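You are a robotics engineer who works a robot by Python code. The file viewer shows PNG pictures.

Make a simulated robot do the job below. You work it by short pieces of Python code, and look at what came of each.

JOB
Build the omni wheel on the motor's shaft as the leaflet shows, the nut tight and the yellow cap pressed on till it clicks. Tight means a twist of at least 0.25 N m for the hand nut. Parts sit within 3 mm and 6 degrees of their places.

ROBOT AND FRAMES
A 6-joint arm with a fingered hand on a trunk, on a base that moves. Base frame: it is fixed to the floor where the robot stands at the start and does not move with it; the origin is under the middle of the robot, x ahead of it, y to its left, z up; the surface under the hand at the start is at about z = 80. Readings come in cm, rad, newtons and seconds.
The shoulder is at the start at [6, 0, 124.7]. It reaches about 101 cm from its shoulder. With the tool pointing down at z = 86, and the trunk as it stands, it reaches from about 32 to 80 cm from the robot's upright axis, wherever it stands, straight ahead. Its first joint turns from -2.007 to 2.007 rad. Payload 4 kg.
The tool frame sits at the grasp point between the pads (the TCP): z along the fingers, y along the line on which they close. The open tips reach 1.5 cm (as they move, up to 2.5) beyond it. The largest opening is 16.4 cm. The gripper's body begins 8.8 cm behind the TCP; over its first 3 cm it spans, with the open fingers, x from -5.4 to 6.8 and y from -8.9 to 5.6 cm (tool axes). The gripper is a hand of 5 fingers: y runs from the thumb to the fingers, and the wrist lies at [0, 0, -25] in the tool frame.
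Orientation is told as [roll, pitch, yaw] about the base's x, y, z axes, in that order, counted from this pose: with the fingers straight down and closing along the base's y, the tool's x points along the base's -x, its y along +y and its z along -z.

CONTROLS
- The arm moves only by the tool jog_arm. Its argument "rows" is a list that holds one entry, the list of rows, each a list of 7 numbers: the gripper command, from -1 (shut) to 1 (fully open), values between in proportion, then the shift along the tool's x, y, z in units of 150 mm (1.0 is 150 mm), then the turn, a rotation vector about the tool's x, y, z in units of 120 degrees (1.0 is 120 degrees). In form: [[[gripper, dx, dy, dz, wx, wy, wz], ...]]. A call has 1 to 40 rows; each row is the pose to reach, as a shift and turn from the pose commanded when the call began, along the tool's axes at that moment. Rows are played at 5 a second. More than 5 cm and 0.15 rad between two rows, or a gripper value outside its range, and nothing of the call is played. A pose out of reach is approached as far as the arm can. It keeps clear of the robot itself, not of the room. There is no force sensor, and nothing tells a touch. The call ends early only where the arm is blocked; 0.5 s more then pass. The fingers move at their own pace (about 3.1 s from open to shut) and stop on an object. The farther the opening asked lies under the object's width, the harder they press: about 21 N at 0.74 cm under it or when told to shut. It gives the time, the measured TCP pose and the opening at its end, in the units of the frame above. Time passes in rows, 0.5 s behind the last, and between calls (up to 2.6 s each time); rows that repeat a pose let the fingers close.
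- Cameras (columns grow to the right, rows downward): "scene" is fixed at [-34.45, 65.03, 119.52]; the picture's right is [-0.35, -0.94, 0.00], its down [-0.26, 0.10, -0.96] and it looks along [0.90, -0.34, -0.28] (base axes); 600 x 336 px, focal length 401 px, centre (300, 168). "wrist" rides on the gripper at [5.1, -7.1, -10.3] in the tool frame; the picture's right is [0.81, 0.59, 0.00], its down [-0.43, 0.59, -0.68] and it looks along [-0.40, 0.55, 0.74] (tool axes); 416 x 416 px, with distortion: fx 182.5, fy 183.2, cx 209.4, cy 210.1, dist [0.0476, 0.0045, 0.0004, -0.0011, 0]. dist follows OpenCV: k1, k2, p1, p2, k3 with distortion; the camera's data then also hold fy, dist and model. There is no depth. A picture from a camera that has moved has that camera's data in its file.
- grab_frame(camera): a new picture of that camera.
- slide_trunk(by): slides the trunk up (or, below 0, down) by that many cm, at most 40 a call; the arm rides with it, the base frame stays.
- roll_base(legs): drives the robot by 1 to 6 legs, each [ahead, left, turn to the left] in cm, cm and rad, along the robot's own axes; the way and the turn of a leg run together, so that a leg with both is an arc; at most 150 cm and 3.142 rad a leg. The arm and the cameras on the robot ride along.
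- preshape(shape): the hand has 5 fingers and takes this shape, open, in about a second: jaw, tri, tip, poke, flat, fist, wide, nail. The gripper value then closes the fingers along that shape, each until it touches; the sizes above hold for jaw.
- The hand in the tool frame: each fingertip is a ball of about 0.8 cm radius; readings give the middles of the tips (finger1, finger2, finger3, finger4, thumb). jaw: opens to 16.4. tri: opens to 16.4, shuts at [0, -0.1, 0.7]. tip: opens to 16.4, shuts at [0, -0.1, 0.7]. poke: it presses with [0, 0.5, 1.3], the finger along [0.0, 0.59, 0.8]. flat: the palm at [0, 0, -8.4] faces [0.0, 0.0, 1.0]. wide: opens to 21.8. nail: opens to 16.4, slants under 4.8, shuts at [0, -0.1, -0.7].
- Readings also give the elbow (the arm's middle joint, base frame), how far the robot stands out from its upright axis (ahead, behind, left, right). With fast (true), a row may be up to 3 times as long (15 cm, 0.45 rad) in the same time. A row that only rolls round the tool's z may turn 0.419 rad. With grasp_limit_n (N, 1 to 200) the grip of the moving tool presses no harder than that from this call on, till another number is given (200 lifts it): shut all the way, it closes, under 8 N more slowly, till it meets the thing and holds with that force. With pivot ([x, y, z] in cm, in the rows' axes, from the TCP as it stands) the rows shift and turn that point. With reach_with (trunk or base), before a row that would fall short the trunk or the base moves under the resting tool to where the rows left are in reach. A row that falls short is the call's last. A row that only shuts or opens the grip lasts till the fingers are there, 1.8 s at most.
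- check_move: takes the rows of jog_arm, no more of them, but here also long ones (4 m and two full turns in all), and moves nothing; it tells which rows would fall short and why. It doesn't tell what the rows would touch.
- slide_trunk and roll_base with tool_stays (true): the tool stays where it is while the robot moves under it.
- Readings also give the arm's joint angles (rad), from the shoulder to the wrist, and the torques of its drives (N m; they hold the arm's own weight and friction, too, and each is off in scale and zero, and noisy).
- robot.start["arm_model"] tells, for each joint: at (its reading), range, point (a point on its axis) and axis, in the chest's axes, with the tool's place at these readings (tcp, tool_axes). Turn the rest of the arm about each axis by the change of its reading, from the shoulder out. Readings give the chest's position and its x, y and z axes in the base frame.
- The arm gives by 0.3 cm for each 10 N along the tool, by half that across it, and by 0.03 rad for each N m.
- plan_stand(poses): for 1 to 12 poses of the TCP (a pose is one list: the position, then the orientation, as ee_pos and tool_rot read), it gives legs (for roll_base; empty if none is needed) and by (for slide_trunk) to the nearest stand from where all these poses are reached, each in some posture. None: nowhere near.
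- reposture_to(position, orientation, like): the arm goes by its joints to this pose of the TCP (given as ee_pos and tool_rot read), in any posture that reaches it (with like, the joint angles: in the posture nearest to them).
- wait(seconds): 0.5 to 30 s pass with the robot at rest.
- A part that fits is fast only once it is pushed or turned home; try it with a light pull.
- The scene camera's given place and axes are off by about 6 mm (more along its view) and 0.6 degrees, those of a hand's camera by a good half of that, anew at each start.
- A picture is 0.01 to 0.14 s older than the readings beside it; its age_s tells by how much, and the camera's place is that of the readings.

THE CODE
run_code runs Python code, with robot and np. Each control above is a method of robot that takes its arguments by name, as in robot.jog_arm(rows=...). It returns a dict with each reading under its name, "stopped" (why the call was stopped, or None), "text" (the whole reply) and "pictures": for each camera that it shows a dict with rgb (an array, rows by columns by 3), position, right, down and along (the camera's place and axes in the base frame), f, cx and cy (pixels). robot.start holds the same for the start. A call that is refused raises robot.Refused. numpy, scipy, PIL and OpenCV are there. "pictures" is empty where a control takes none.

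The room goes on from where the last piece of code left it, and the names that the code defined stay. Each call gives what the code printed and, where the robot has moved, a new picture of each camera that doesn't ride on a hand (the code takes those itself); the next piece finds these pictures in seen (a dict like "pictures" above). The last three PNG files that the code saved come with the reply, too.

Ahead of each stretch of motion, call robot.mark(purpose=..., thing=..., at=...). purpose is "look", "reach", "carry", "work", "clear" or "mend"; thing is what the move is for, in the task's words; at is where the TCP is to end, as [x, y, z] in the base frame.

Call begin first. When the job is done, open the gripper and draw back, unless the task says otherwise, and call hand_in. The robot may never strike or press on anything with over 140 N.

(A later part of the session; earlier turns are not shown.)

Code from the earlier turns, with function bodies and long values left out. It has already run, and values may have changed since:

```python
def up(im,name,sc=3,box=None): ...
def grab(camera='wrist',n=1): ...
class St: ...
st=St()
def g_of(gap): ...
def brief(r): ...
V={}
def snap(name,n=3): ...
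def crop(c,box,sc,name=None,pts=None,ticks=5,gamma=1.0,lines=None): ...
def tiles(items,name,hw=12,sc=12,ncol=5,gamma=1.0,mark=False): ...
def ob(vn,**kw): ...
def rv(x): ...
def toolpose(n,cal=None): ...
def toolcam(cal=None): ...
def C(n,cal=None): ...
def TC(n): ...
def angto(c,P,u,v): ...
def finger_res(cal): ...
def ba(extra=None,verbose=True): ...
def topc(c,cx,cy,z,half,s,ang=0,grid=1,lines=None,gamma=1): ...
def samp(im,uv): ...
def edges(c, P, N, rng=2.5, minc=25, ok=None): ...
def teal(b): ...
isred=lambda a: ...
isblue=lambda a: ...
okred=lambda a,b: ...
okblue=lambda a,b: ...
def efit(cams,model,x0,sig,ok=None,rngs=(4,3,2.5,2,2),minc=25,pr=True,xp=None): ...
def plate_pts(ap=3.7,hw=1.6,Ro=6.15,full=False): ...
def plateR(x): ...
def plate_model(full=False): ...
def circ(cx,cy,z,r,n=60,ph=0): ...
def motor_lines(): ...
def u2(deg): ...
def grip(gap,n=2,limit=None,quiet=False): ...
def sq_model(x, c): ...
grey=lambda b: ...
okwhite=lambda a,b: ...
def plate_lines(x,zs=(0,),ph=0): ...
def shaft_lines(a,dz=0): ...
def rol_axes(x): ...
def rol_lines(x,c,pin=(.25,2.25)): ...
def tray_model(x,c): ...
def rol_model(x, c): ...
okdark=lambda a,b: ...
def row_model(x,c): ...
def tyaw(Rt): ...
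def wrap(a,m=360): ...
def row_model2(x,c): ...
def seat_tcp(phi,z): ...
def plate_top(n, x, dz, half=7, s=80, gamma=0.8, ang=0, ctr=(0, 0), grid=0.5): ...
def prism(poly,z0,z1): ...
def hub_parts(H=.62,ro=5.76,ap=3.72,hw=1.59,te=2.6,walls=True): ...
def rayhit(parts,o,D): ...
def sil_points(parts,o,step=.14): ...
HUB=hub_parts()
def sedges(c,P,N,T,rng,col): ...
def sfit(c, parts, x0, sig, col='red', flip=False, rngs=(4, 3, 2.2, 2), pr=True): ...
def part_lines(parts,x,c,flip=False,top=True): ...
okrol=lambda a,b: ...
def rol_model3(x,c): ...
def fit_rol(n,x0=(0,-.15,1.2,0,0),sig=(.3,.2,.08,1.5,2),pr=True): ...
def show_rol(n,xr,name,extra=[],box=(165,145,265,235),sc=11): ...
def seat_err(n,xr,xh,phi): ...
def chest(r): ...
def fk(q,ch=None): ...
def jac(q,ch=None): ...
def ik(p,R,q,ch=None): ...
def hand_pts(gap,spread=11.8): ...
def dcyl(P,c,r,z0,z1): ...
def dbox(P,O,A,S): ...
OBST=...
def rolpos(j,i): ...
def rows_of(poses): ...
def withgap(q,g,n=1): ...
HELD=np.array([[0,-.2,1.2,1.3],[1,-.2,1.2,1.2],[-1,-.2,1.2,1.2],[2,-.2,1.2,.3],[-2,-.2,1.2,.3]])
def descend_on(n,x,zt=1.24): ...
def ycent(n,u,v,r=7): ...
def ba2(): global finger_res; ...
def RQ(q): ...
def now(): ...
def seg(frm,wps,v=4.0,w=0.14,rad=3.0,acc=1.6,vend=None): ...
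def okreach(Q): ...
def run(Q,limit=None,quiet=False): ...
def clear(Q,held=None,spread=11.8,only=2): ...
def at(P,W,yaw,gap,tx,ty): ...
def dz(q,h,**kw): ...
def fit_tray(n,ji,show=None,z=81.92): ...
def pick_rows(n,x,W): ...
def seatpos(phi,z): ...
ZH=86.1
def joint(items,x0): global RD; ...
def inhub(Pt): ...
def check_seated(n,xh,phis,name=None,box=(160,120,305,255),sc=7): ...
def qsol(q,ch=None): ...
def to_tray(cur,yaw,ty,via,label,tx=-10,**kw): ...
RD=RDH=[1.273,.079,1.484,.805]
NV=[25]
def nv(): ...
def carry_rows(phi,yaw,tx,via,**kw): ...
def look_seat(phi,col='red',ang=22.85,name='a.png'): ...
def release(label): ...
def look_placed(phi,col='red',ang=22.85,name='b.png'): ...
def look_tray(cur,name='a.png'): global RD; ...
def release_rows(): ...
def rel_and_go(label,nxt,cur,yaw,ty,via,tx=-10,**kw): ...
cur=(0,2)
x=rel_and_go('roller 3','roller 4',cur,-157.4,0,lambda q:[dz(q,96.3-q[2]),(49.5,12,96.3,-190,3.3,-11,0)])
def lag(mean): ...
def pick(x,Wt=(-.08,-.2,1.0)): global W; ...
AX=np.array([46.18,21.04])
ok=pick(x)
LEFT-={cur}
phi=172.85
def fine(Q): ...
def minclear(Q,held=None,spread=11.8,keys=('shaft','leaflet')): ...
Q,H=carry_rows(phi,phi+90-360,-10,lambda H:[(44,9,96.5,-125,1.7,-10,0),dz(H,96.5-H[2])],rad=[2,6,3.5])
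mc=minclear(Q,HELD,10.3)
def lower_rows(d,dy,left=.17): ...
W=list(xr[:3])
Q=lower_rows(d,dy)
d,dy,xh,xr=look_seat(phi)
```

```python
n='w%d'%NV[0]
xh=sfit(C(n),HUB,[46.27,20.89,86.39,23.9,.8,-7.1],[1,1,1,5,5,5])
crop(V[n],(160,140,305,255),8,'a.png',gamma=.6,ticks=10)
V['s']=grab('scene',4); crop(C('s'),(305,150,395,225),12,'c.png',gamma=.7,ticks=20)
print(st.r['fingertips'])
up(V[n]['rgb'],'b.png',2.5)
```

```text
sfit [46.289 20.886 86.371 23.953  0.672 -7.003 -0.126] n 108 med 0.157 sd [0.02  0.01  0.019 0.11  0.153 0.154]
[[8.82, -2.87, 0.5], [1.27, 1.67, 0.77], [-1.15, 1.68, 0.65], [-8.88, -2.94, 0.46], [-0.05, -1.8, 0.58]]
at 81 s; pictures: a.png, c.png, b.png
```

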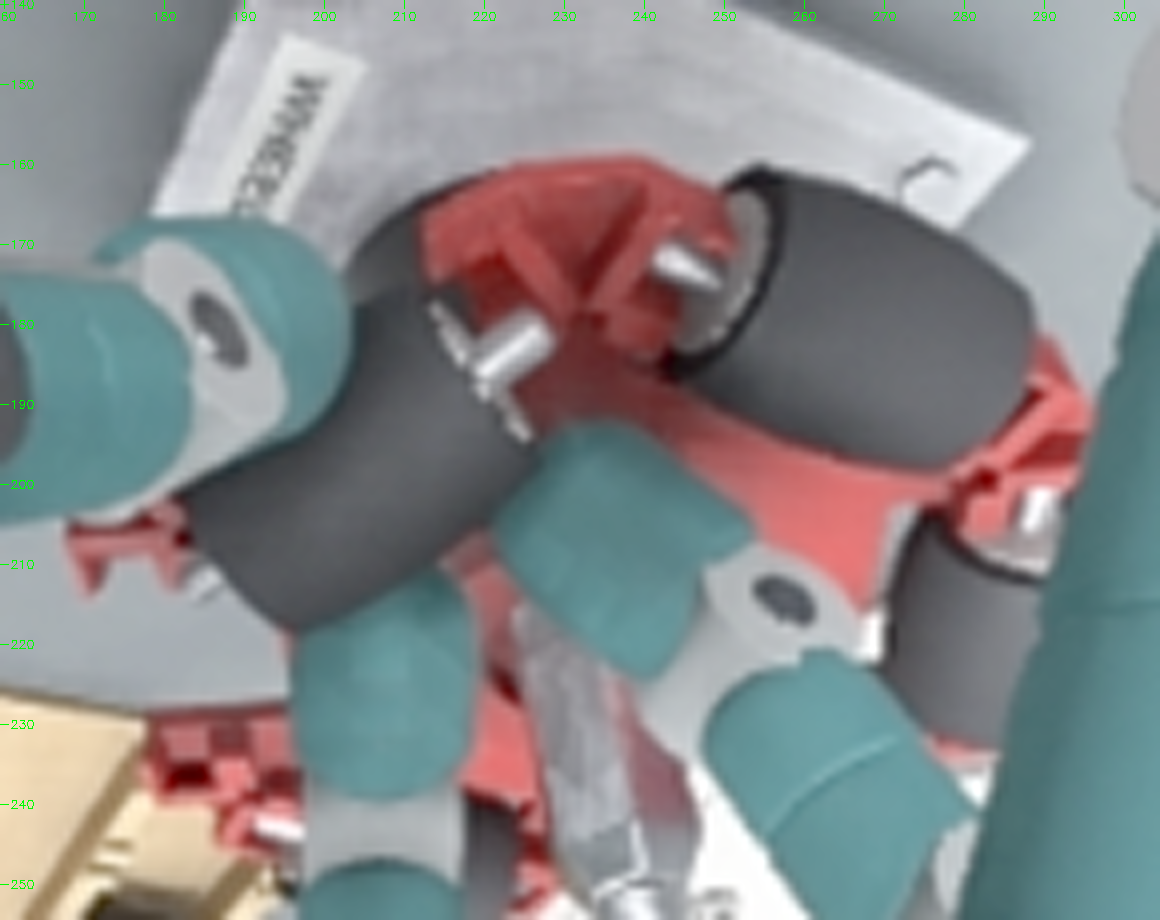

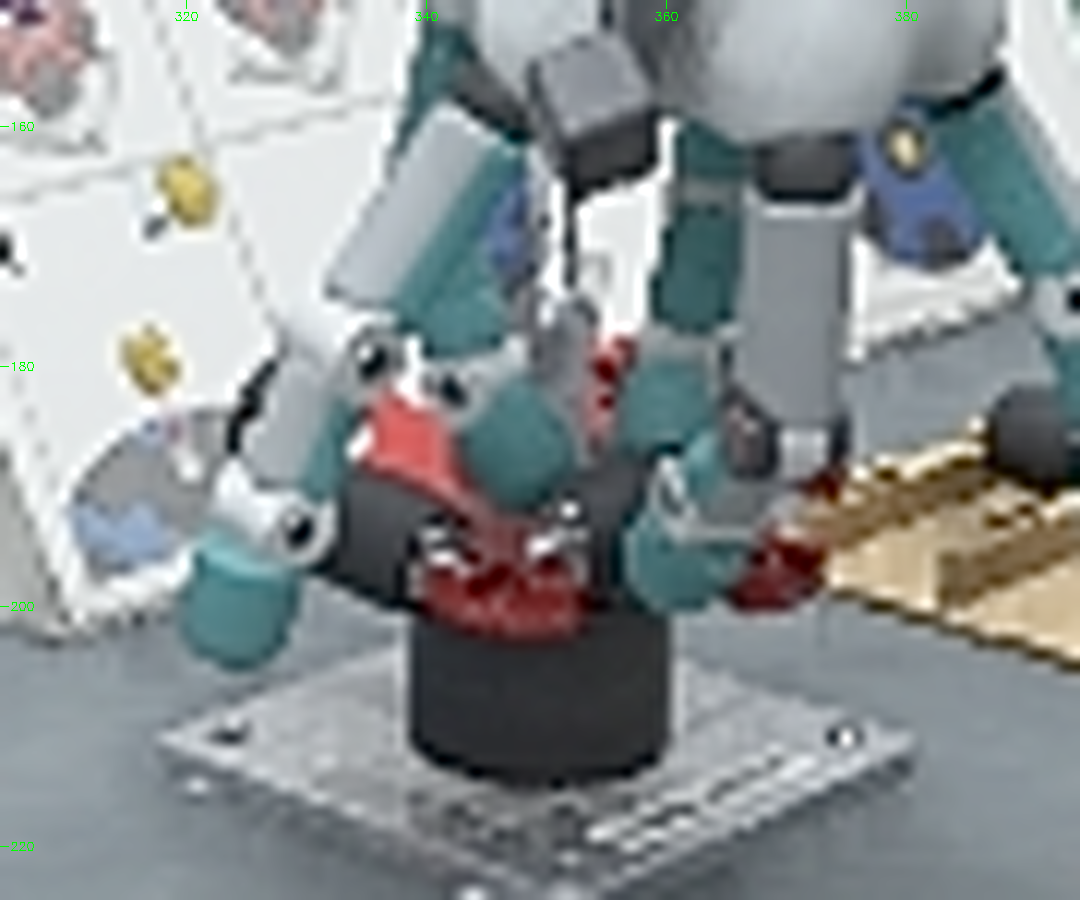

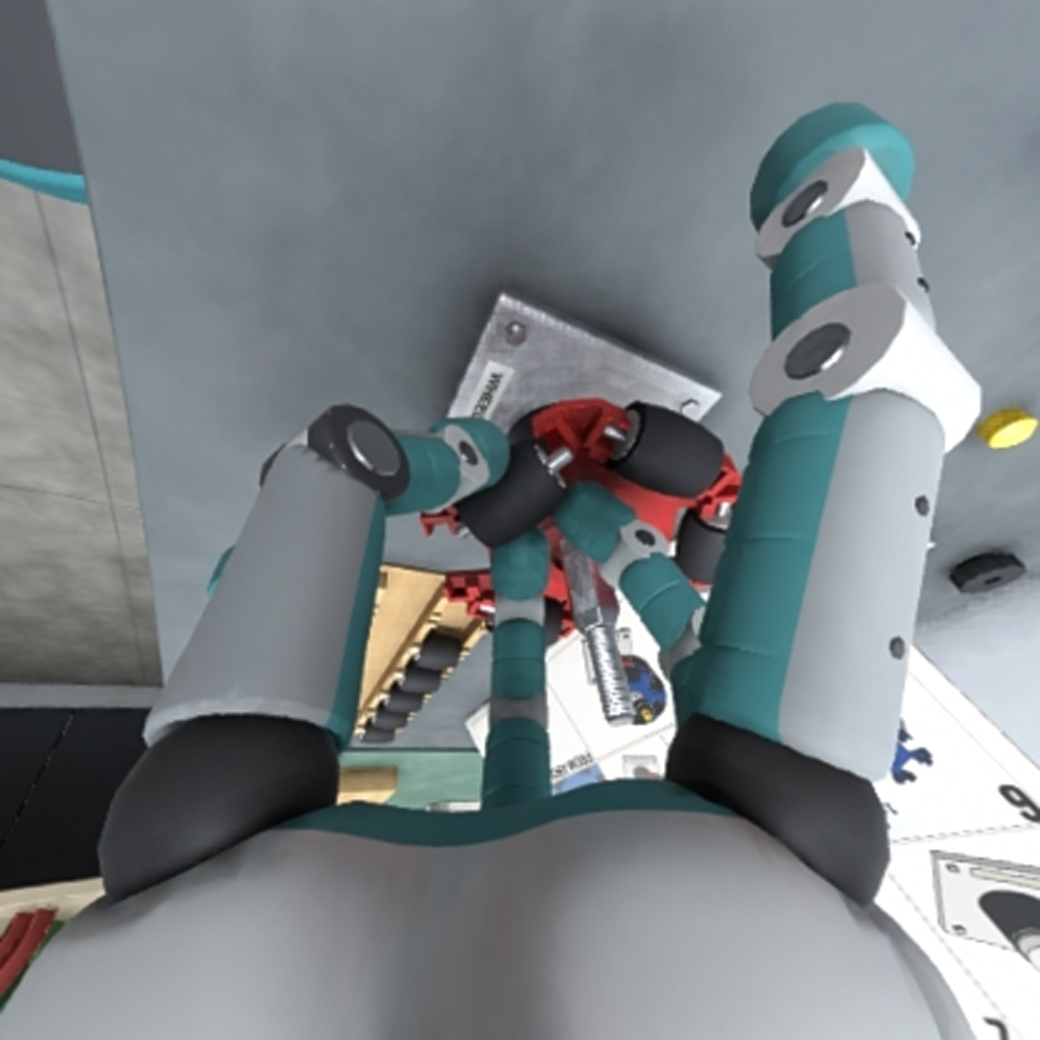

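```python
def rol_model3(x,c):
    a,b,e=rol_axes(x); P=[];N=[];T=[]; r0,k,hl,rm=RD
    for s in np.linspace(-1.35,1.35,25):
        r=r0-k*s*s; dr=-2*k*s; Q=x[:3]+a*s; d=c['pos']-Q
        db,de=d@b,d@e; m=np.hypot(db,de); ph=np.arctan2(de,db); al=np.arccos(np.clip((r+dr*(d@a))/m,-1,1))
        for sg in (-1,1):
            n=b*np.cos(ph+sg*al)+e*np.sin(ph+sg*al); P.append(Q+r*n);N.append(n);T.append(a+dr*n)
    for sg in (-1,1):
        Q=x[:3]+a*hl*sg; d=c['pos']-Q; ph=np.arctan2(d@e,d@b); r=r0-k*hl*hl; near=((c['pos']-x[:3])@a)*sg>0
        for q in np.radians(np.linspace(-95,95,20) if near else [-80,-73,-66,-59,-52,-45,-38,-31,-24,-17,17,24,31,38,45,52,59,66,73,80]):
            n=b*np.cos(ph+q)+e*np.sin(ph+q); P.append(Q+(rm if near else r)*n);N.append((-n if near else a*sg+.5*n));T.append(-b*np.sin(ph+q)+e*np.cos(ph+q))
    return np.array(P),np.array(N),np.array(T)
xr=fit_rol(n,(-.15,-.2,.9,3,12),(.3,.2,.2,5,8)); seat_err(n,xr,xh,phi); show_rol(n,xr,'b.png',part_lines(HUB,xh,C(n)),box=(160,140,305,255),sc=7)
robot.mark(purpose='mend',thing='roller 4',at=list(st.p))
q=now(); r=run(np.array([dz(q,.4),dz(q,.9),dz(q,1.3),dz(q,1.55)]))
n=nv(); snap(n); xh=sfit(C(n),HUB,[*AX,ZH,23,0,0],[1,1,1,5,5,5],rngs=(6,5,4,3,2.2,2)); xr=fit_rol(n,xr,(.3,.2,.2,5,8)); d,dy=seat_err(n,xr,xh,phi)
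show_rol(n,xr,'a.png',part_lines(HUB,xh,C(n)),box=(160,140,305,255),sc=8)
```

```text
fit [-0.21  -0.102  0.962  1.217 12.364] n 35 med 0.077 sd [0.033 0.033 0.043 0.955 1.343]
to go [-0.304 -0.014 -1.208] radial 0.301 tangential 0.046 dyaw 1.86 pitch -11.60
t 82.4 stop None pos [41.05, 21.89, 89.23] err [-0.135 -0.021  0.08 ] rot [0.175, 0.003, -1.651] drot [ 0.003 -0.001 -0.002] gap 2.39 q [-0.62, 0.59, 0.0, 2.276, -0.674, 0.175, 1.36] tq [0.55, -15.9, 0.15, -5.78, -0.06, 0.09, -0.05]
sfit [46.109 21.048 86.241 24.473 -0.309  0.55   0.05 ] n 113 med 0.169 sd [0.029 0.011 0.028 0.102 0.166 0.215]
fit [-0.2   -0.171  1.106  2.311  8.576] n 38 med 0.141 sd [0.04  0.04  0.053 0.822 1.274]
to go [-0.262 -0.044 -1.747] radial 0.257 tangential 0.069 dyaw 2.79 pitch -7.88
at 82 s; pictures: scene, b.png, a.png
```

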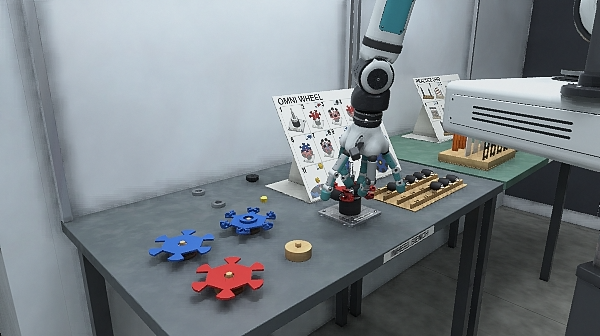

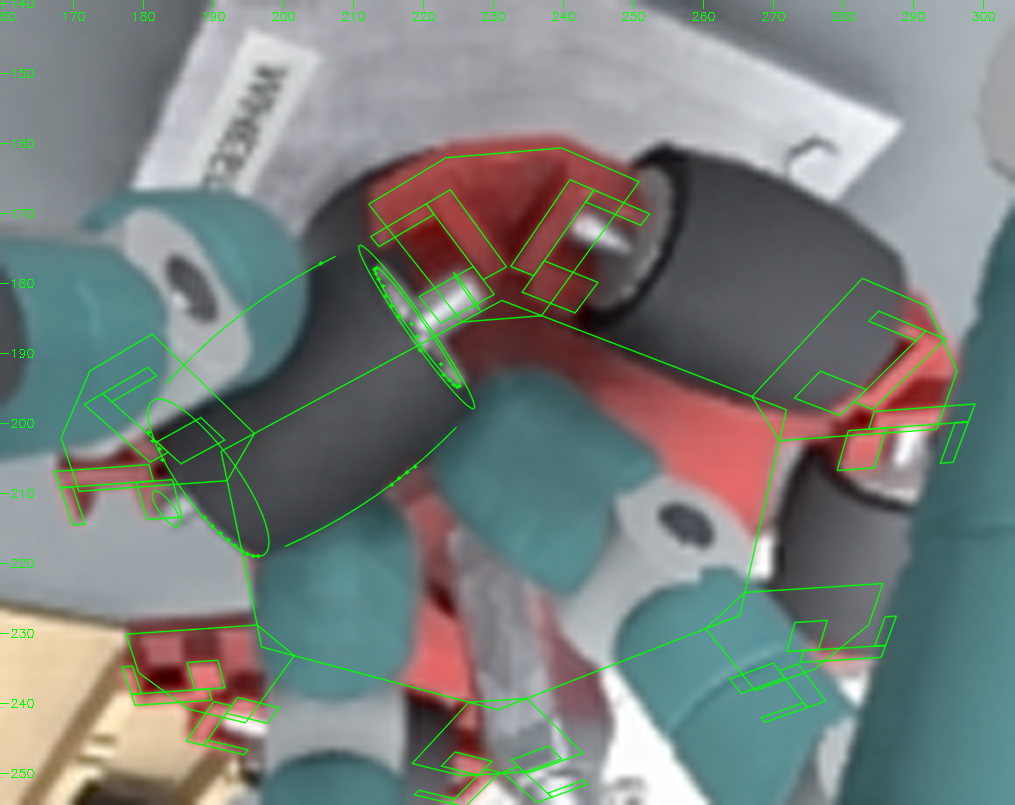

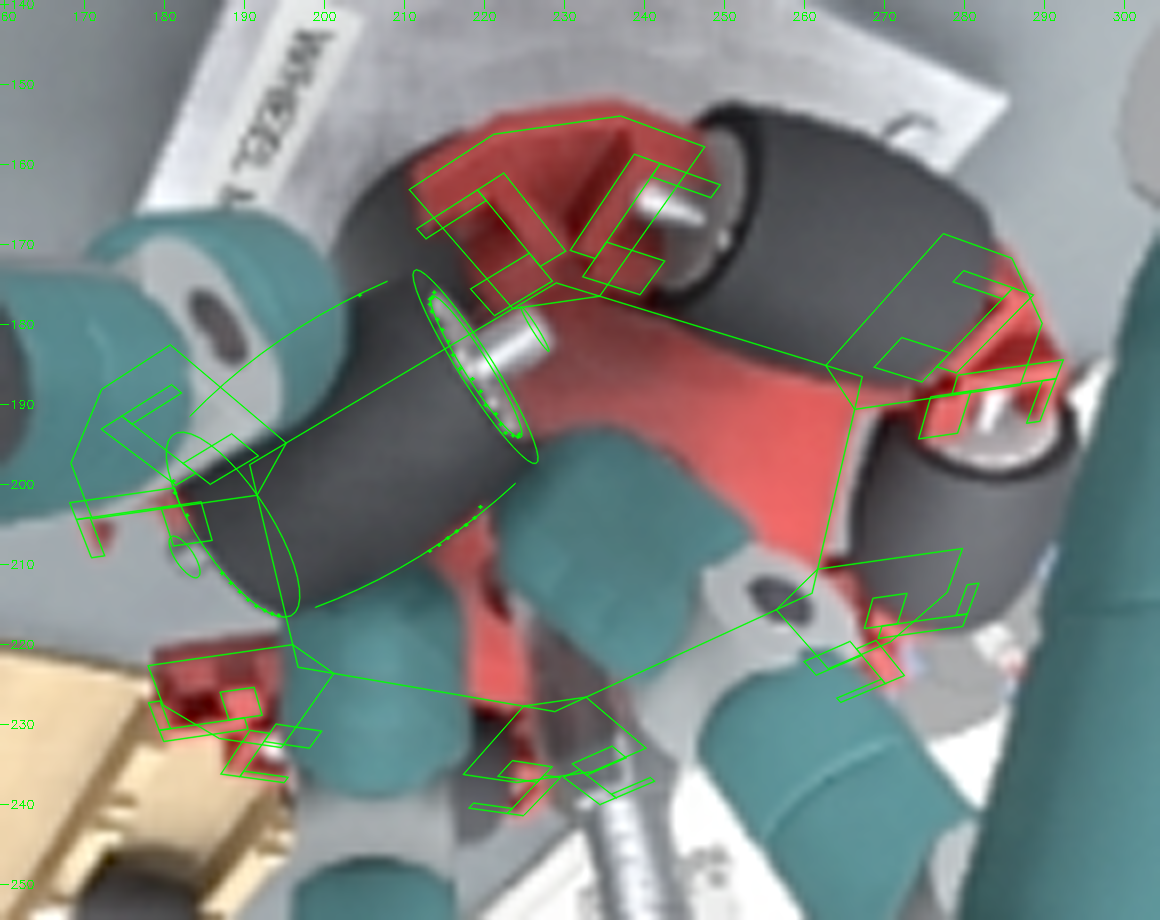

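```python
def look_seat(phi,col='red',ang=None,name='a.png',tilt=1.0):
    global W,XR,HA
    n=nv(); c=snap(n); p,_=toolpose(n,dict(v={})); zc=ZH+(p[2]-st.r['ee_pos'][2])/2
    xh=sfit(C(n),HUB,[*AX,zc,HA,0,0],[.3,.3,.015 if tilt<=1 else .5,3,tilt,tilt],col=col,rngs=(5,4,3,2.2,2)); HA=xh[3]
    xr=fit_rol(n,XR,(.3,.2,.1,2.5,3)); XR=xr; W=list(xr[:3]); d,dy=seat_err(n,xr,xh,phi)
    show_rol(n,xr,name,part_lines(HUB,xh,C(n)),box=(160,140,305,255),sc=7)
    return d,dy,xh,xr
def rpitch():
    p,Rt=toolpose('w%d'%NV[0]); return np.degrees(np.arcsin((Rt@rol_axes(XR)[0])[2]))
def adjust(d,dyaw,dty,h,dtx=0):
    q0=now(); q=q0.copy(); q[3]+=dyaw; q[6]+=dty; q[5]+=dtx
    q[:3]+=RQ(q0)@np.array(W)-RQ(q)@np.array(W)+np.r_[d[:2],h]; return q
XR=xr; HA=24.3; W=list(xr[:3])
xh=sfit(C(n),HUB,[*AX,ZH+.03,24,0,0],[.3,.3,.015,3,1,1],rngs=(5,4,3,2.2,2)); d,dy=seat_err(n,xr,xh,phi)
q=adjust(d,2.2,7.3,0); Q=seg(now(),[q],v=1,w=.04,acc=.6,vend=.4); print(len(Q),qsol(q)); r=run(np.r_[Q,Q[-1:]])
d,dy,xh,xr=look_seat(phi)
```

```text
sfit [46.216 21.023 86.14  24.637 -0.662  0.588  0.222] n 104 med 0.172 sd [0.02  0.009 0.017 0.102 0.149 0.212]
to go [-0.157 -0.082 -1.847] radial 0.149 tangential 0.096 dyaw 2.96 pitch -7.88
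6 [-0.549  0.584  2.328  0.599  0.018 -0.02 ]
t 84.0 stop None pos [40.9, 21.39, 89.09] err [-0.112 -0.297 -0.076] rot [0.185, 0.117, -1.592] drot [-0.009 -0.009 -0.004] gap 2.39 q [-0.553, 0.574, 0.0, 2.34, -0.492, 0.007, 1.075] tq [0.04, -15.96, 0.21, -5.28, -0.18, -0.13, 0.0]
sfit [46.117 21.096 86.224 24.466 -0.155  0.152 -0.122] n 122 med 0.134 sd [0.012 0.006 0.011 0.097 0.12  0.149]
fit [-0.206 -0.19   1.096  2.858  8.717] n 38 med 0.108 sd [0.035 0.035 0.046 0.759 1.03 ]
to go [-0.048  0.137 -1.706] radial 0.061 tangential -0.132 dyaw -0.07 pitch -1.39
at 84 s; pictures: scene, a.png
```

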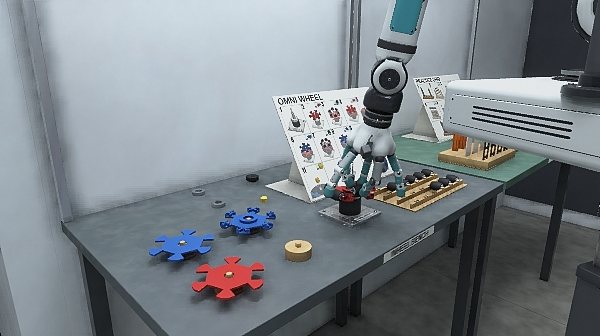

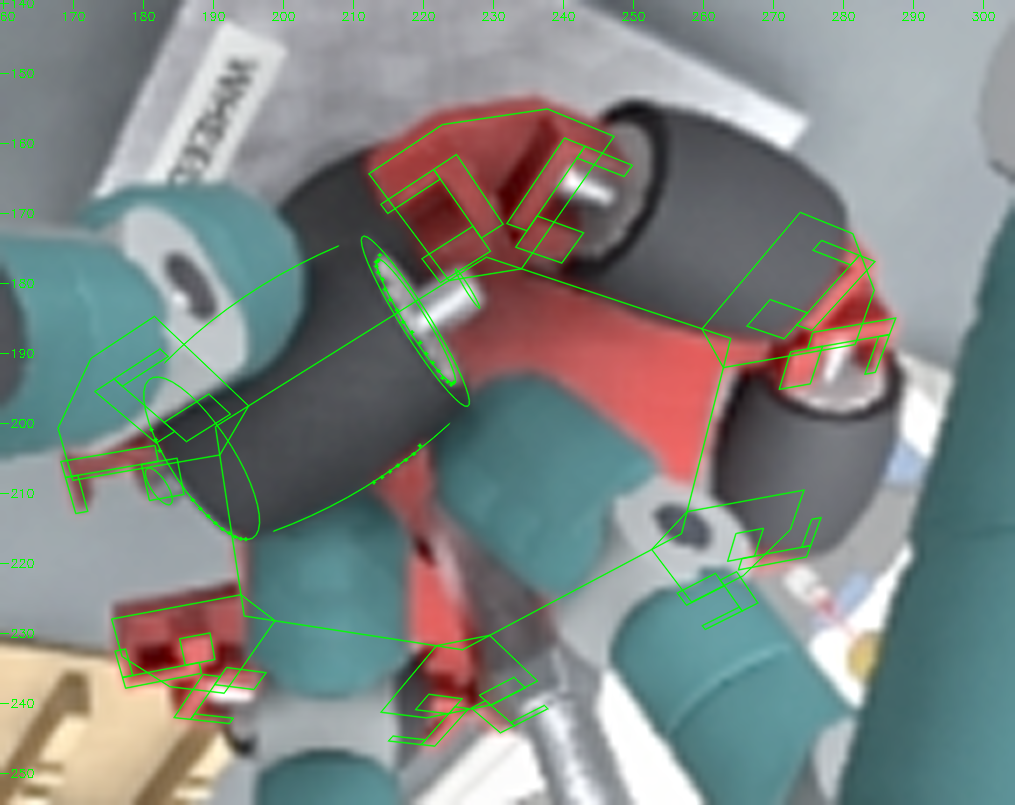

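```python
dd=d+np.r_[-.02*u2(phi+90),0]; dd[:2]+=.4*lag((-.14,-.11,0))[:2]; print(dd)
q=adjust(dd,0,0,0)
r=run(np.array([q,dz(q,-.1),dz(q,-.35),dz(q,-.6),dz(q,-.7)]))
d,dy,xh,xr=look_seat(phi,tilt=3)
```

```text
[-0.027  0.126 -1.706]
t 85.3 stop None pos [40.87, 21.7, 88.53] err [-0.115 -0.112  0.064] rot [0.181, 0.119, -1.591] drot [-0.007 -0.005 -0.003] gap 2.39 q [-0.553, 0.597, 0.0, 2.328, -0.424, -0.002, 1.009] tq [0.39, -16.09, 0.13, -5.11, -0.11, -0.27, -0.04]
sfit [46.059 21.085 86.093 24.625  0.024 -0.047 -0.144] n 145 med 0.139 sd [0.012 0.007 0.014 0.095 0.113 0.145]
fit [-0.217 -0.19   1.095  3.195  9.127] n 30 med 0.143 sd [0.039 0.039 0.054 0.959 1.234]
to go [-0.102 -0.034 -1.052] radial 0.098 tangential 0.043 dyaw 0.40 pitch -1.65
at 85 s; pictures: scene, a.png
```

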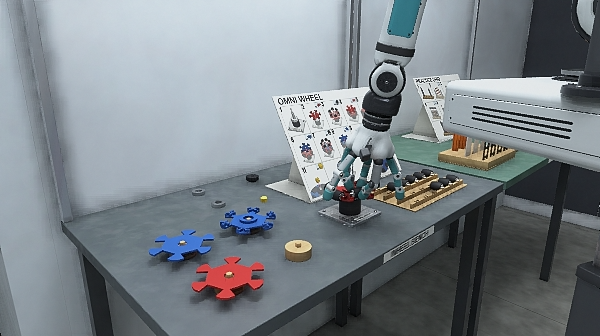

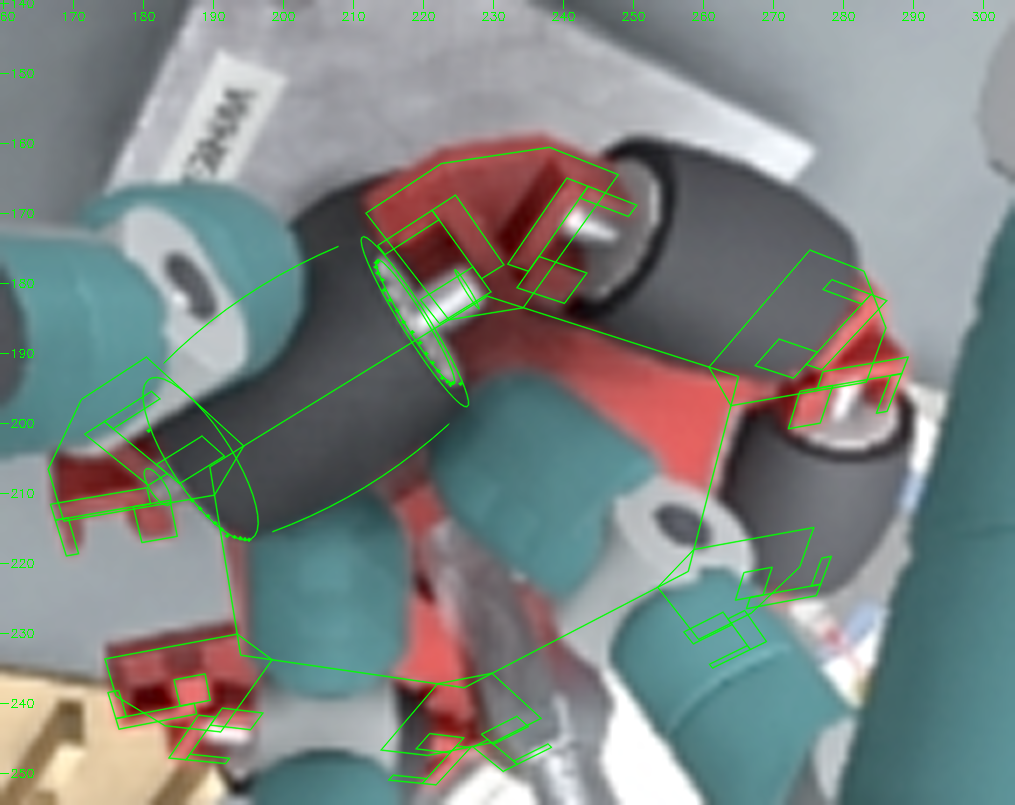

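```python
robot.mark(purpose='carry',thing='roller 4',at=list(st.p+[0,0,-.8]))
q=adjust(.7*d,0,0,0)
r=run(np.array([dz(q,-.2),dz(q,-.5),dz(q,-.72),dz(q,-.8)]))
d,dy,xh,xr=look_seat(phi,tilt=3)
```

```text
t 86.6 stop None pos [40.74, 21.59, 87.59] err [-0.173 -0.199 -0.076] rot [0.179, 0.125, -1.591] drot [-0.001 -0.003 -0.003] gap 2.39 q [-0.55, 0.621, 0.0, 2.325, -0.419, -0.024, 1.0] tq [0.67, -16.12, 0.05, -4.59, -0.15, -0.3, -0.01]
sfit [46.134 21.105 86.119 24.64  -0.236 -0.693  0.019] n 152 med 0.141 sd [0.012 0.006 0.013 0.1   0.109 0.124]
fit [-0.134 -0.287  1.003  2.582  5.645] n 41 med 0.186 sd [0.041 0.042 0.055 0.817 1.233]
to go [ 0.215 -0.168 -0.419] radial -0.229 tangential 0.148 dyaw -0.81 pitch 2.07
at 87 s; pictures: scene, a.png
```

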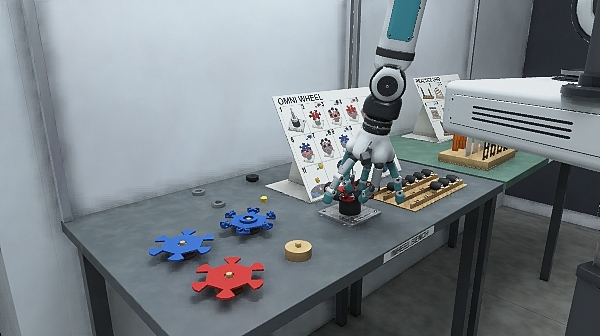

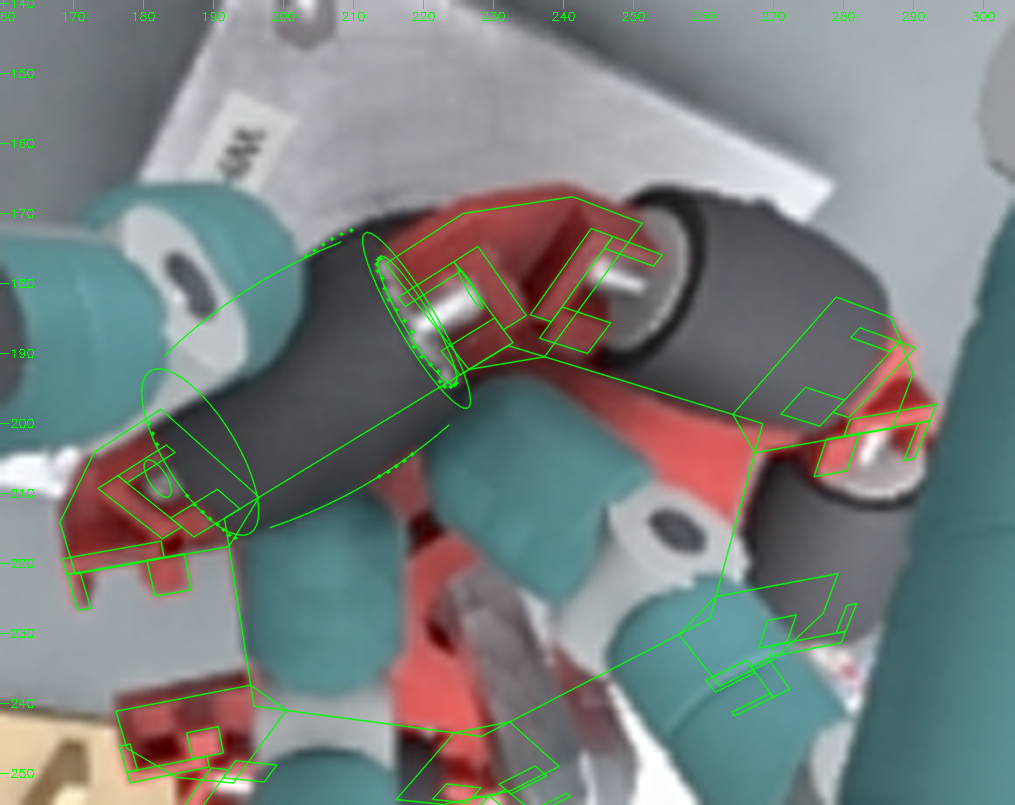

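```python
q=adjust(.5*d,0,0,-.08)
r=run(np.array([q,q]),quiet=True)
release('roller 4'); brief(st.r)
n=nv(); snap(n); xh=sfit(C(n),HUB,[*AX,ZH,HA,0,0],[1,1,.05,5,5,5],rngs=(5,4,3,2.2,2)); check_seated(n,xh,[172.85,112.85,52.85],'a.png')
V['s']=grab('scene',4); crop(C('s'),(305,150,395,225),10,'c.png',gamma=.7,ticks=20)
```

```text
Traceback (most recent call last):
  File "code68", line 4, in <module>
    release('roller 4'); brief(st.r)
    ~~~~~~~^^^^^^^^^^^^
  File "code59", line 4, in release
    r=run(np.array([dz(q,0,gap=3.3),dz(q,.2,gap=3.3),dz(q,.8,gap=3.3),dz(q,1.7,gap=3.3),dz(q,2.6,gap=3.3)]),quiet=True)
  File "code43", line 27, in run
    okreach(Q)
    ~~~~~~~^^^
  File "code43", line 25, in okreach
    if not tx.startswith('every row'): raise RuntimeError(tx)
                                       ^^^^^^^^^^^^^^^^^^^^^^
RuntimeError: would fall short: row 4, 5 (row 4: the arm can't take that pose from this posture; short by 0.8 cm and 0.0 rad; another posture of the arm reaches the last pose; with reach_with the robot looks for a place from which the rows are in reach)
fingertips at the last pose, as now bent (base frame): [[38.3, 30.6, 90.3], [42.7, 22.7, 90.1], [42.5, 20.4, 89.8], [37.9, 12.9, 88.1], [39.2, 21.7, 89.3]]
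at 87 s; pictures: scene
```

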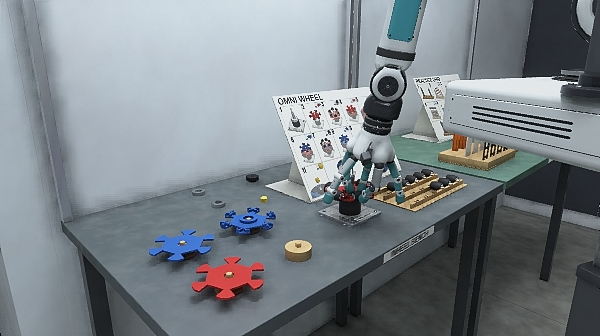

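```python
brief(st.r)
q=now()
for k in (1,.7,.5):
    Q=np.array([dz(q,h,gap=3.3,ty=q[6]*(1-k*f)) for h,f in ((0,0),(.2,.08),(.8,.3),(1.7,.65),(2.6,1))])
    print(k,robot.check_move(rows=rows_of([(a[:3],RQ(a),a[4]) for a in Q]))['text'][:150])
```

```text
t 87.2 stop None pos [40.79, 21.59, 87.75] err [-0.231 -0.114  0.164] rot [0.179, 0.125, -1.591] drot [-0.001 -0.003 -0.003] gap 2.39 q [-0.546, 0.621, 0.0, 2.325, -0.429, -0.026, 1.005] tq [0.42, -16.33, 0.0, -4.89, -0.03, -0.17, -0.08]
1 every row is in reach
fingertips at the last pose, as now bent (base frame): [[38.5, 30.6, 89.2], [42.7, 22.6, 89.9], [42.5, 20.3, 89.9], [37.7, 12.8,
0.7 every row is in reach
fingertips at the last pose, as now bent (base frame): [[38.4, 30.6, 89.6], [42.7, 22.6, 90.0], [42.5, 20.3, 89.9], [37.8, 12.8,
0.5 every row is in reach
fingertips at the last pose, as now bent (base frame): [[38.4, 30.6, 89.8], [42.7, 22.6, 90.0], [42.5, 20.4, 89.8], [37.8, 12.8,
at 87 s; pictures: scene
```

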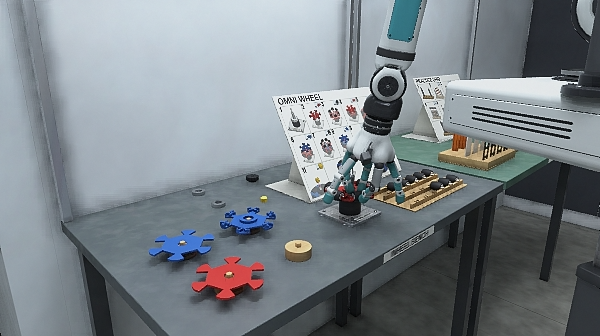

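```python
Q=np.array([dz(q,h,gap=3.3,ty=q[6]*(1-f)) for h,f in ((0,0),(.2,.08),(.8,.3),(1.7,.65),(2.6,1))])
robot.mark(purpose='clear',thing='roller 4',at=list(Q[-1,:3]))
r=run(Q)
n=nv(); snap(n); xh=sfit(C(n),HUB,[*AX,ZH,HA,0,0],[1,1,.05,5,5,5],rngs=(5,4,3,2.2,2)); check_seated(n,xh,[172.85,112.85,52.85],'a.png')
V['s']=grab('scene',4); crop(C('s'),(305,150,395,225),10,'c.png',gamma=.7,ticks=20)
```

```text
t 89.5 stop None pos [40.85, 21.59, 90.23] err [-0.171 -0.114  0.044] rot [0.173, 0.002, -1.612] drot [ 0.002  0.001 -0.001] gap 3.49 q [-0.614, 0.557, 0.0, 2.295, -0.602, 0.18, 1.241] tq [0.29, -15.76, 0.18, -5.27, -0.03, 0.02, -0.07]
sfit [46.275 21.    86.051 24.894 -0.368  0.42  -0.043] n 172 med 0.141 sd [0.015 0.007 0.017 0.084 0.119 0.149]
seat 175: radial 0.00 tang 0.06 up 0.04 yaw -0.3 pitch 0.5 n 60
seat 115: radial 0.05 tang 0.01 up 0.11 yaw -0.6 pitch -0.1 n 63
seat 55: radial -0.03 tang 0.00 up 0.10 yaw -0.8 pitch -0.2 n 58
at 90 s; pictures: scene, a.png, c.png
```

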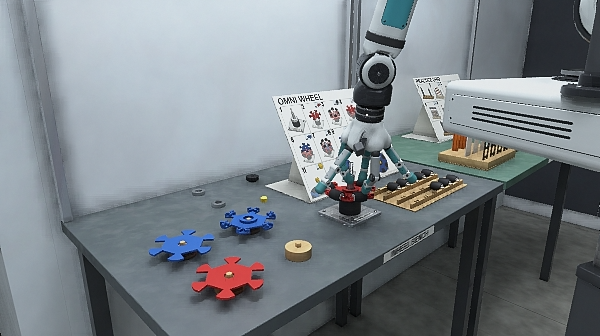

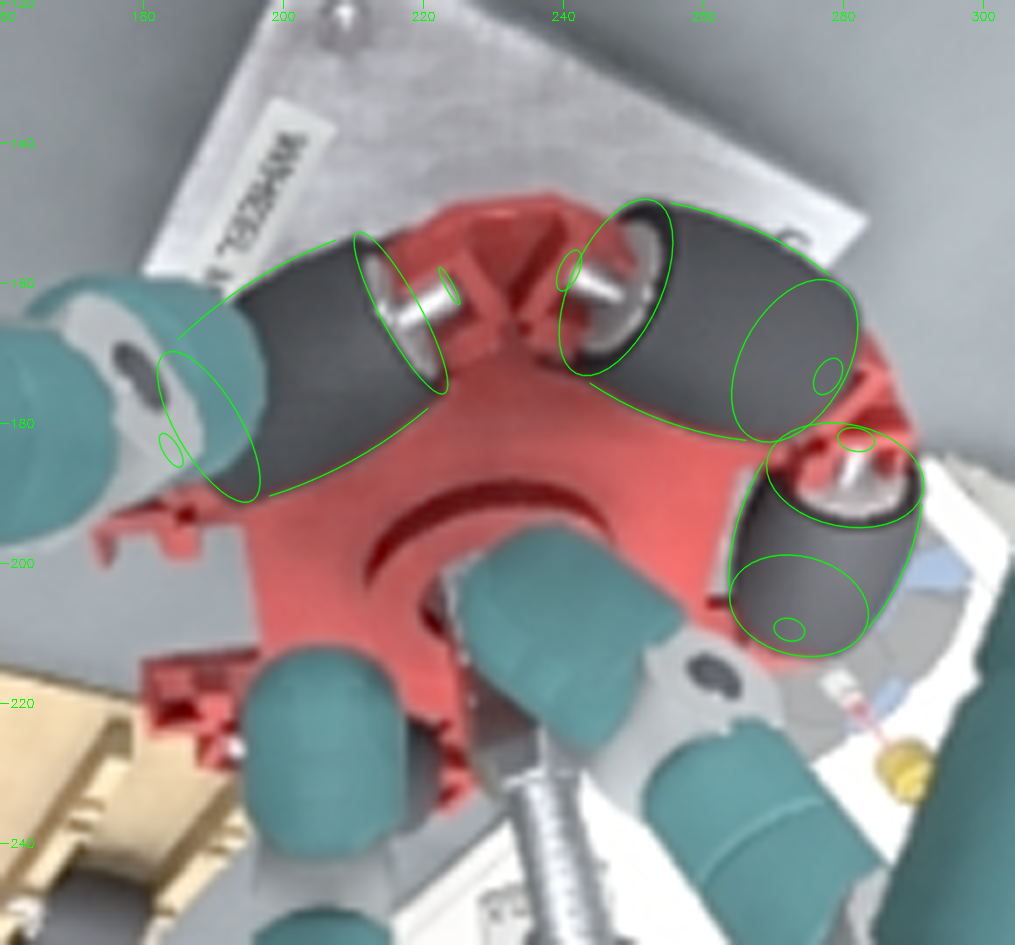

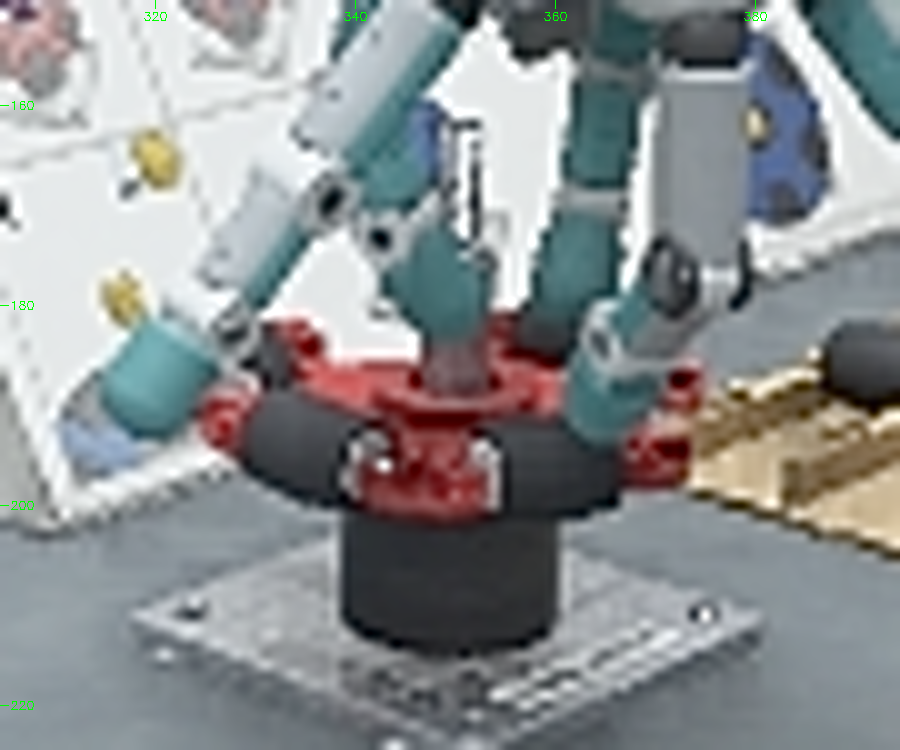

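```python
cur=(1,5); q=now(); WG=[0,-.2,1.0]
Q,G=to_tray(cur,22.6,-5.5,[dz(q,96-q[2]),(47,6,96,-45,3.3,-8,0)],'roller 5',rad=[3,6,3])
mc=minclear(Q); print(mc,len(Q)); print(np.array([qsol(a) for a in Q])[:,3:].T); assert mc['shaft']>.6
robot.mark(purpose='reach',thing='roller 5',at=list(G[:3])); run(Q)
x=look_tray(cur); up(V['w%d'%NV[0]]['rgb'],'b.png',2)
```

```text
shaft [1.0, 1.2, 2.0, 2.0, 3.1, 4.8, 6.7, 8.8, 10.9, 13.0, 15.1, 17.5, 20.1, 22.9, 25.8, 28.9, 31.6, 32.7, 32.7, 32.7]
rows [19.1, 20.1, 19.9, 17.7, 15.8, 14.5, 13.8, 12.8, 11.7, 10.7, 10.0, 9.1, 8.2, 7.5, 6.5, 5.7, 4.7, 2.7, 1.3, 0.8]
{'shaft': 0.96, 'leaflet': 1.71} 20
[[-0.56  -0.454 -0.317 -0.194 -0.051  0.085  0.186  0.249  0.286  0.31   0.328  0.339  0.341  0.337  0.327  0.312  0.298  0.299  0.306  0.308]
 [ 0.202  0.245  0.281  0.261  0.254  0.265  0.29   0.319  0.35   0.379  0.409  0.445  0.487  0.536  0.592  0.654  0.71   0.713  0.696  0.691]
 [ 1.203  1.094  0.831  0.49   0.128 -0.227 -0.544 -0.816 -1.057 -1.278 -1.486 -1.68  -1.861 -2.03  -2.188 -2.338 -2.464 -2.521 -2.529 -2.531]]
t 94.6 stop None pos [61.78, -14.16, 85.66] err [-0.207 -0.166 -0.015] rot [0.172, -0.094, 0.374] drot [-0.003 -0.001 -0.004] gap 3.49 q [0.332, 0.986, 0.0, 1.534, 0.305, 0.688, -2.529] tq [0.11, -24.18, 0.15, -7.81, 0.03, 0.19, 0.0]
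fit [ 61.911 -13.909  81.86   22.787   0.   ] n 49 med 0.123 sd [0.008 0.008 0.002 0.372 0.01 ]
vs nominal [-0.033  0.18  -0.   ] in tool [ 0.199 -0.542  3.803]
at 95 s; pictures: scene, a.png, b.png
```

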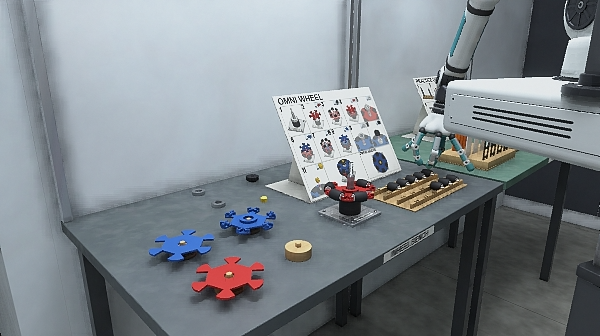

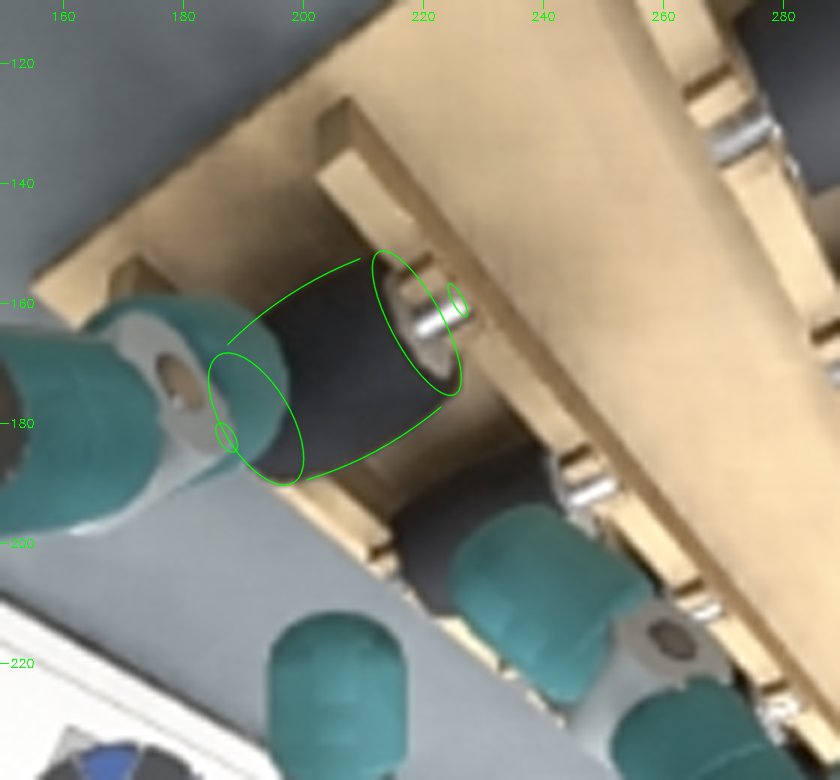

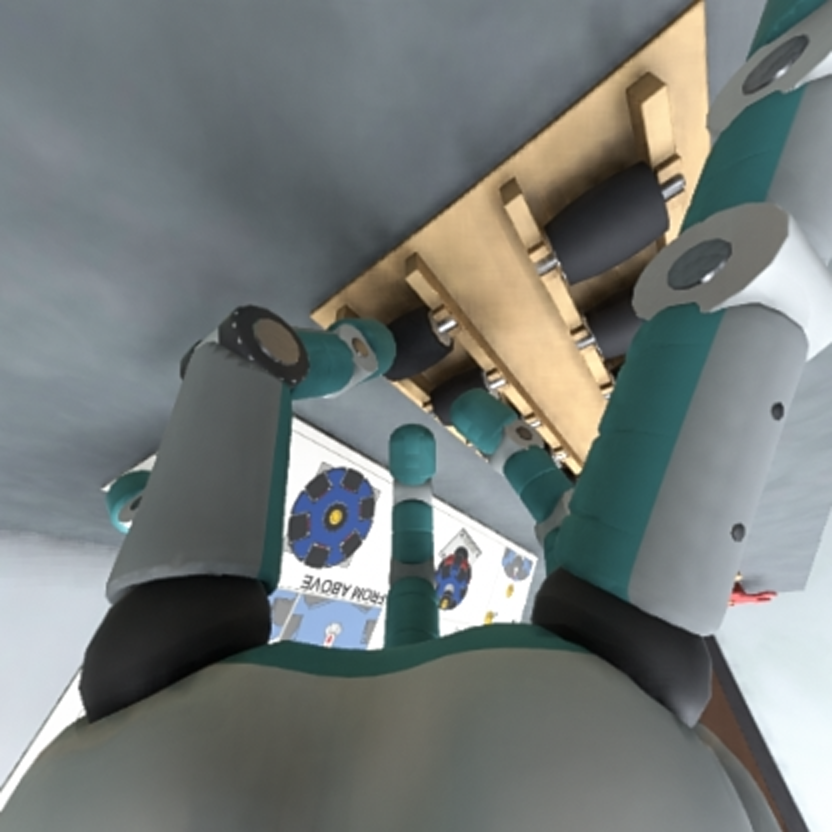

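```python
def pick(x,Wt=(0,-.2,1.0)):
    global W,XR
    x=x.copy(); x[:2]+=.6*lag((-.17,-.15,0))[:2]
    Q=pick_rows('w%d'%NV[0],x,list(Wt)); r=run(Q,limit=6)
    n=nv(); snap(n); xr=fit_rol(n,(.03,-.27,Wt[2]-.1,0,st.ty),(.3,.2,.12,1.5,2)); W=[xr[0],xr[1]-.04,xr[2]+.05]; XR=np.r_[W,xr[3:]]
    return r['finger_gap']>2.2 and xr[2]<1.12
def carry_rows(phi,yaw,tx,via,**kw):
    H=at(seatpos(phi,ZH+2.1),W,yaw,1.7,tx,st.ty); q=now()
    Q=seg(q,[dz(q,5)]+via(H)+[H],**{**dict(rad=[2,6,3.5],v=3.5,acc=.9,vend=.6),**kw}); Q=np.r_[Q,Q[-1:]]; okreach(Q)
    mc=minclear(Q,HELD,10.3); print(mc,len(Q),'min q6 %.2f'%min(qsol(a)[4] for a in Q)); assert mc['shaft']>.6 and mc['leaflet']>.3
    return Q,H
HA=24.8
ok=pick(x); print(ok); assert ok; LEFT-={cur}
phi=HA-30
Q,H=carry_rows(phi,phi+90,-15,lambda H:[(54,8,95.5,65,1.7,-12,-5.5),dz(H,95.5-H[2])])
robot.mark(purpose='carry',thing='roller 5',at=list(dz(H,-1.6)[:3]))
r=run(Q); d,dy,xh,xr=look_seat(phi); print(lag((-.14,-.11,0)))
```

```text
target [ 61.982 -13.822  82.849  22.701   3.3   -10.     -5.5  ]
t 97.1 stop None pos [61.77, -13.94, 82.89] err [-0.212 -0.118  0.041] rot [0.174, -0.094, 0.374] drot [-0.001  0.    -0.006] gap 2.54 q [0.33, 1.045, 0.0, 1.506, 0.318, 0.656, -2.541] tq [0.25, -24.34, 0.23, -7.44, 0.08, 0.2, -0.09]
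fit [ 0.135 -0.338  0.875 -0.74  -5.929] n 30 med 0.068 sd [0.054 0.054 0.084 0.713 0.857]
True
{'shaft': 1.45, 'leaflet': 0.86} 20 min q6 0.67
t 102.0 stop None pos [51.22, 20.66, 89.18] err [-0.16  -0.076 -0.019] rot [0.265, -0.095, 1.453] drot [ 0.003  0.002 -0.002] gap 2.54 q [-0.326, 0.843, 0.0, 1.726, 0.279, 0.791, -2.93] tq [0.45, -21.46, 0.09, -7.59, 0.05, 0.34, -0.08]
sfit [46.177 21.03  86.091 24.608  0.05  -0.185 -0.177] n 126 med 0.13 sd [0.024 0.007 0.014 0.091 0.207 0.125]
fit [ 0.04  -0.293  0.993  1.723 -6.437] n 34 med 0.052 sd [0.03  0.029 0.049 0.593 0.779]
to go [ 0.076 -0.027 -1.754] radial 0.079 tangential -0.020 dyaw 1.22 pitch 1.27
[-0.004 -0.027 -0.019]
at 102 s; pictures: scene, a.png
```

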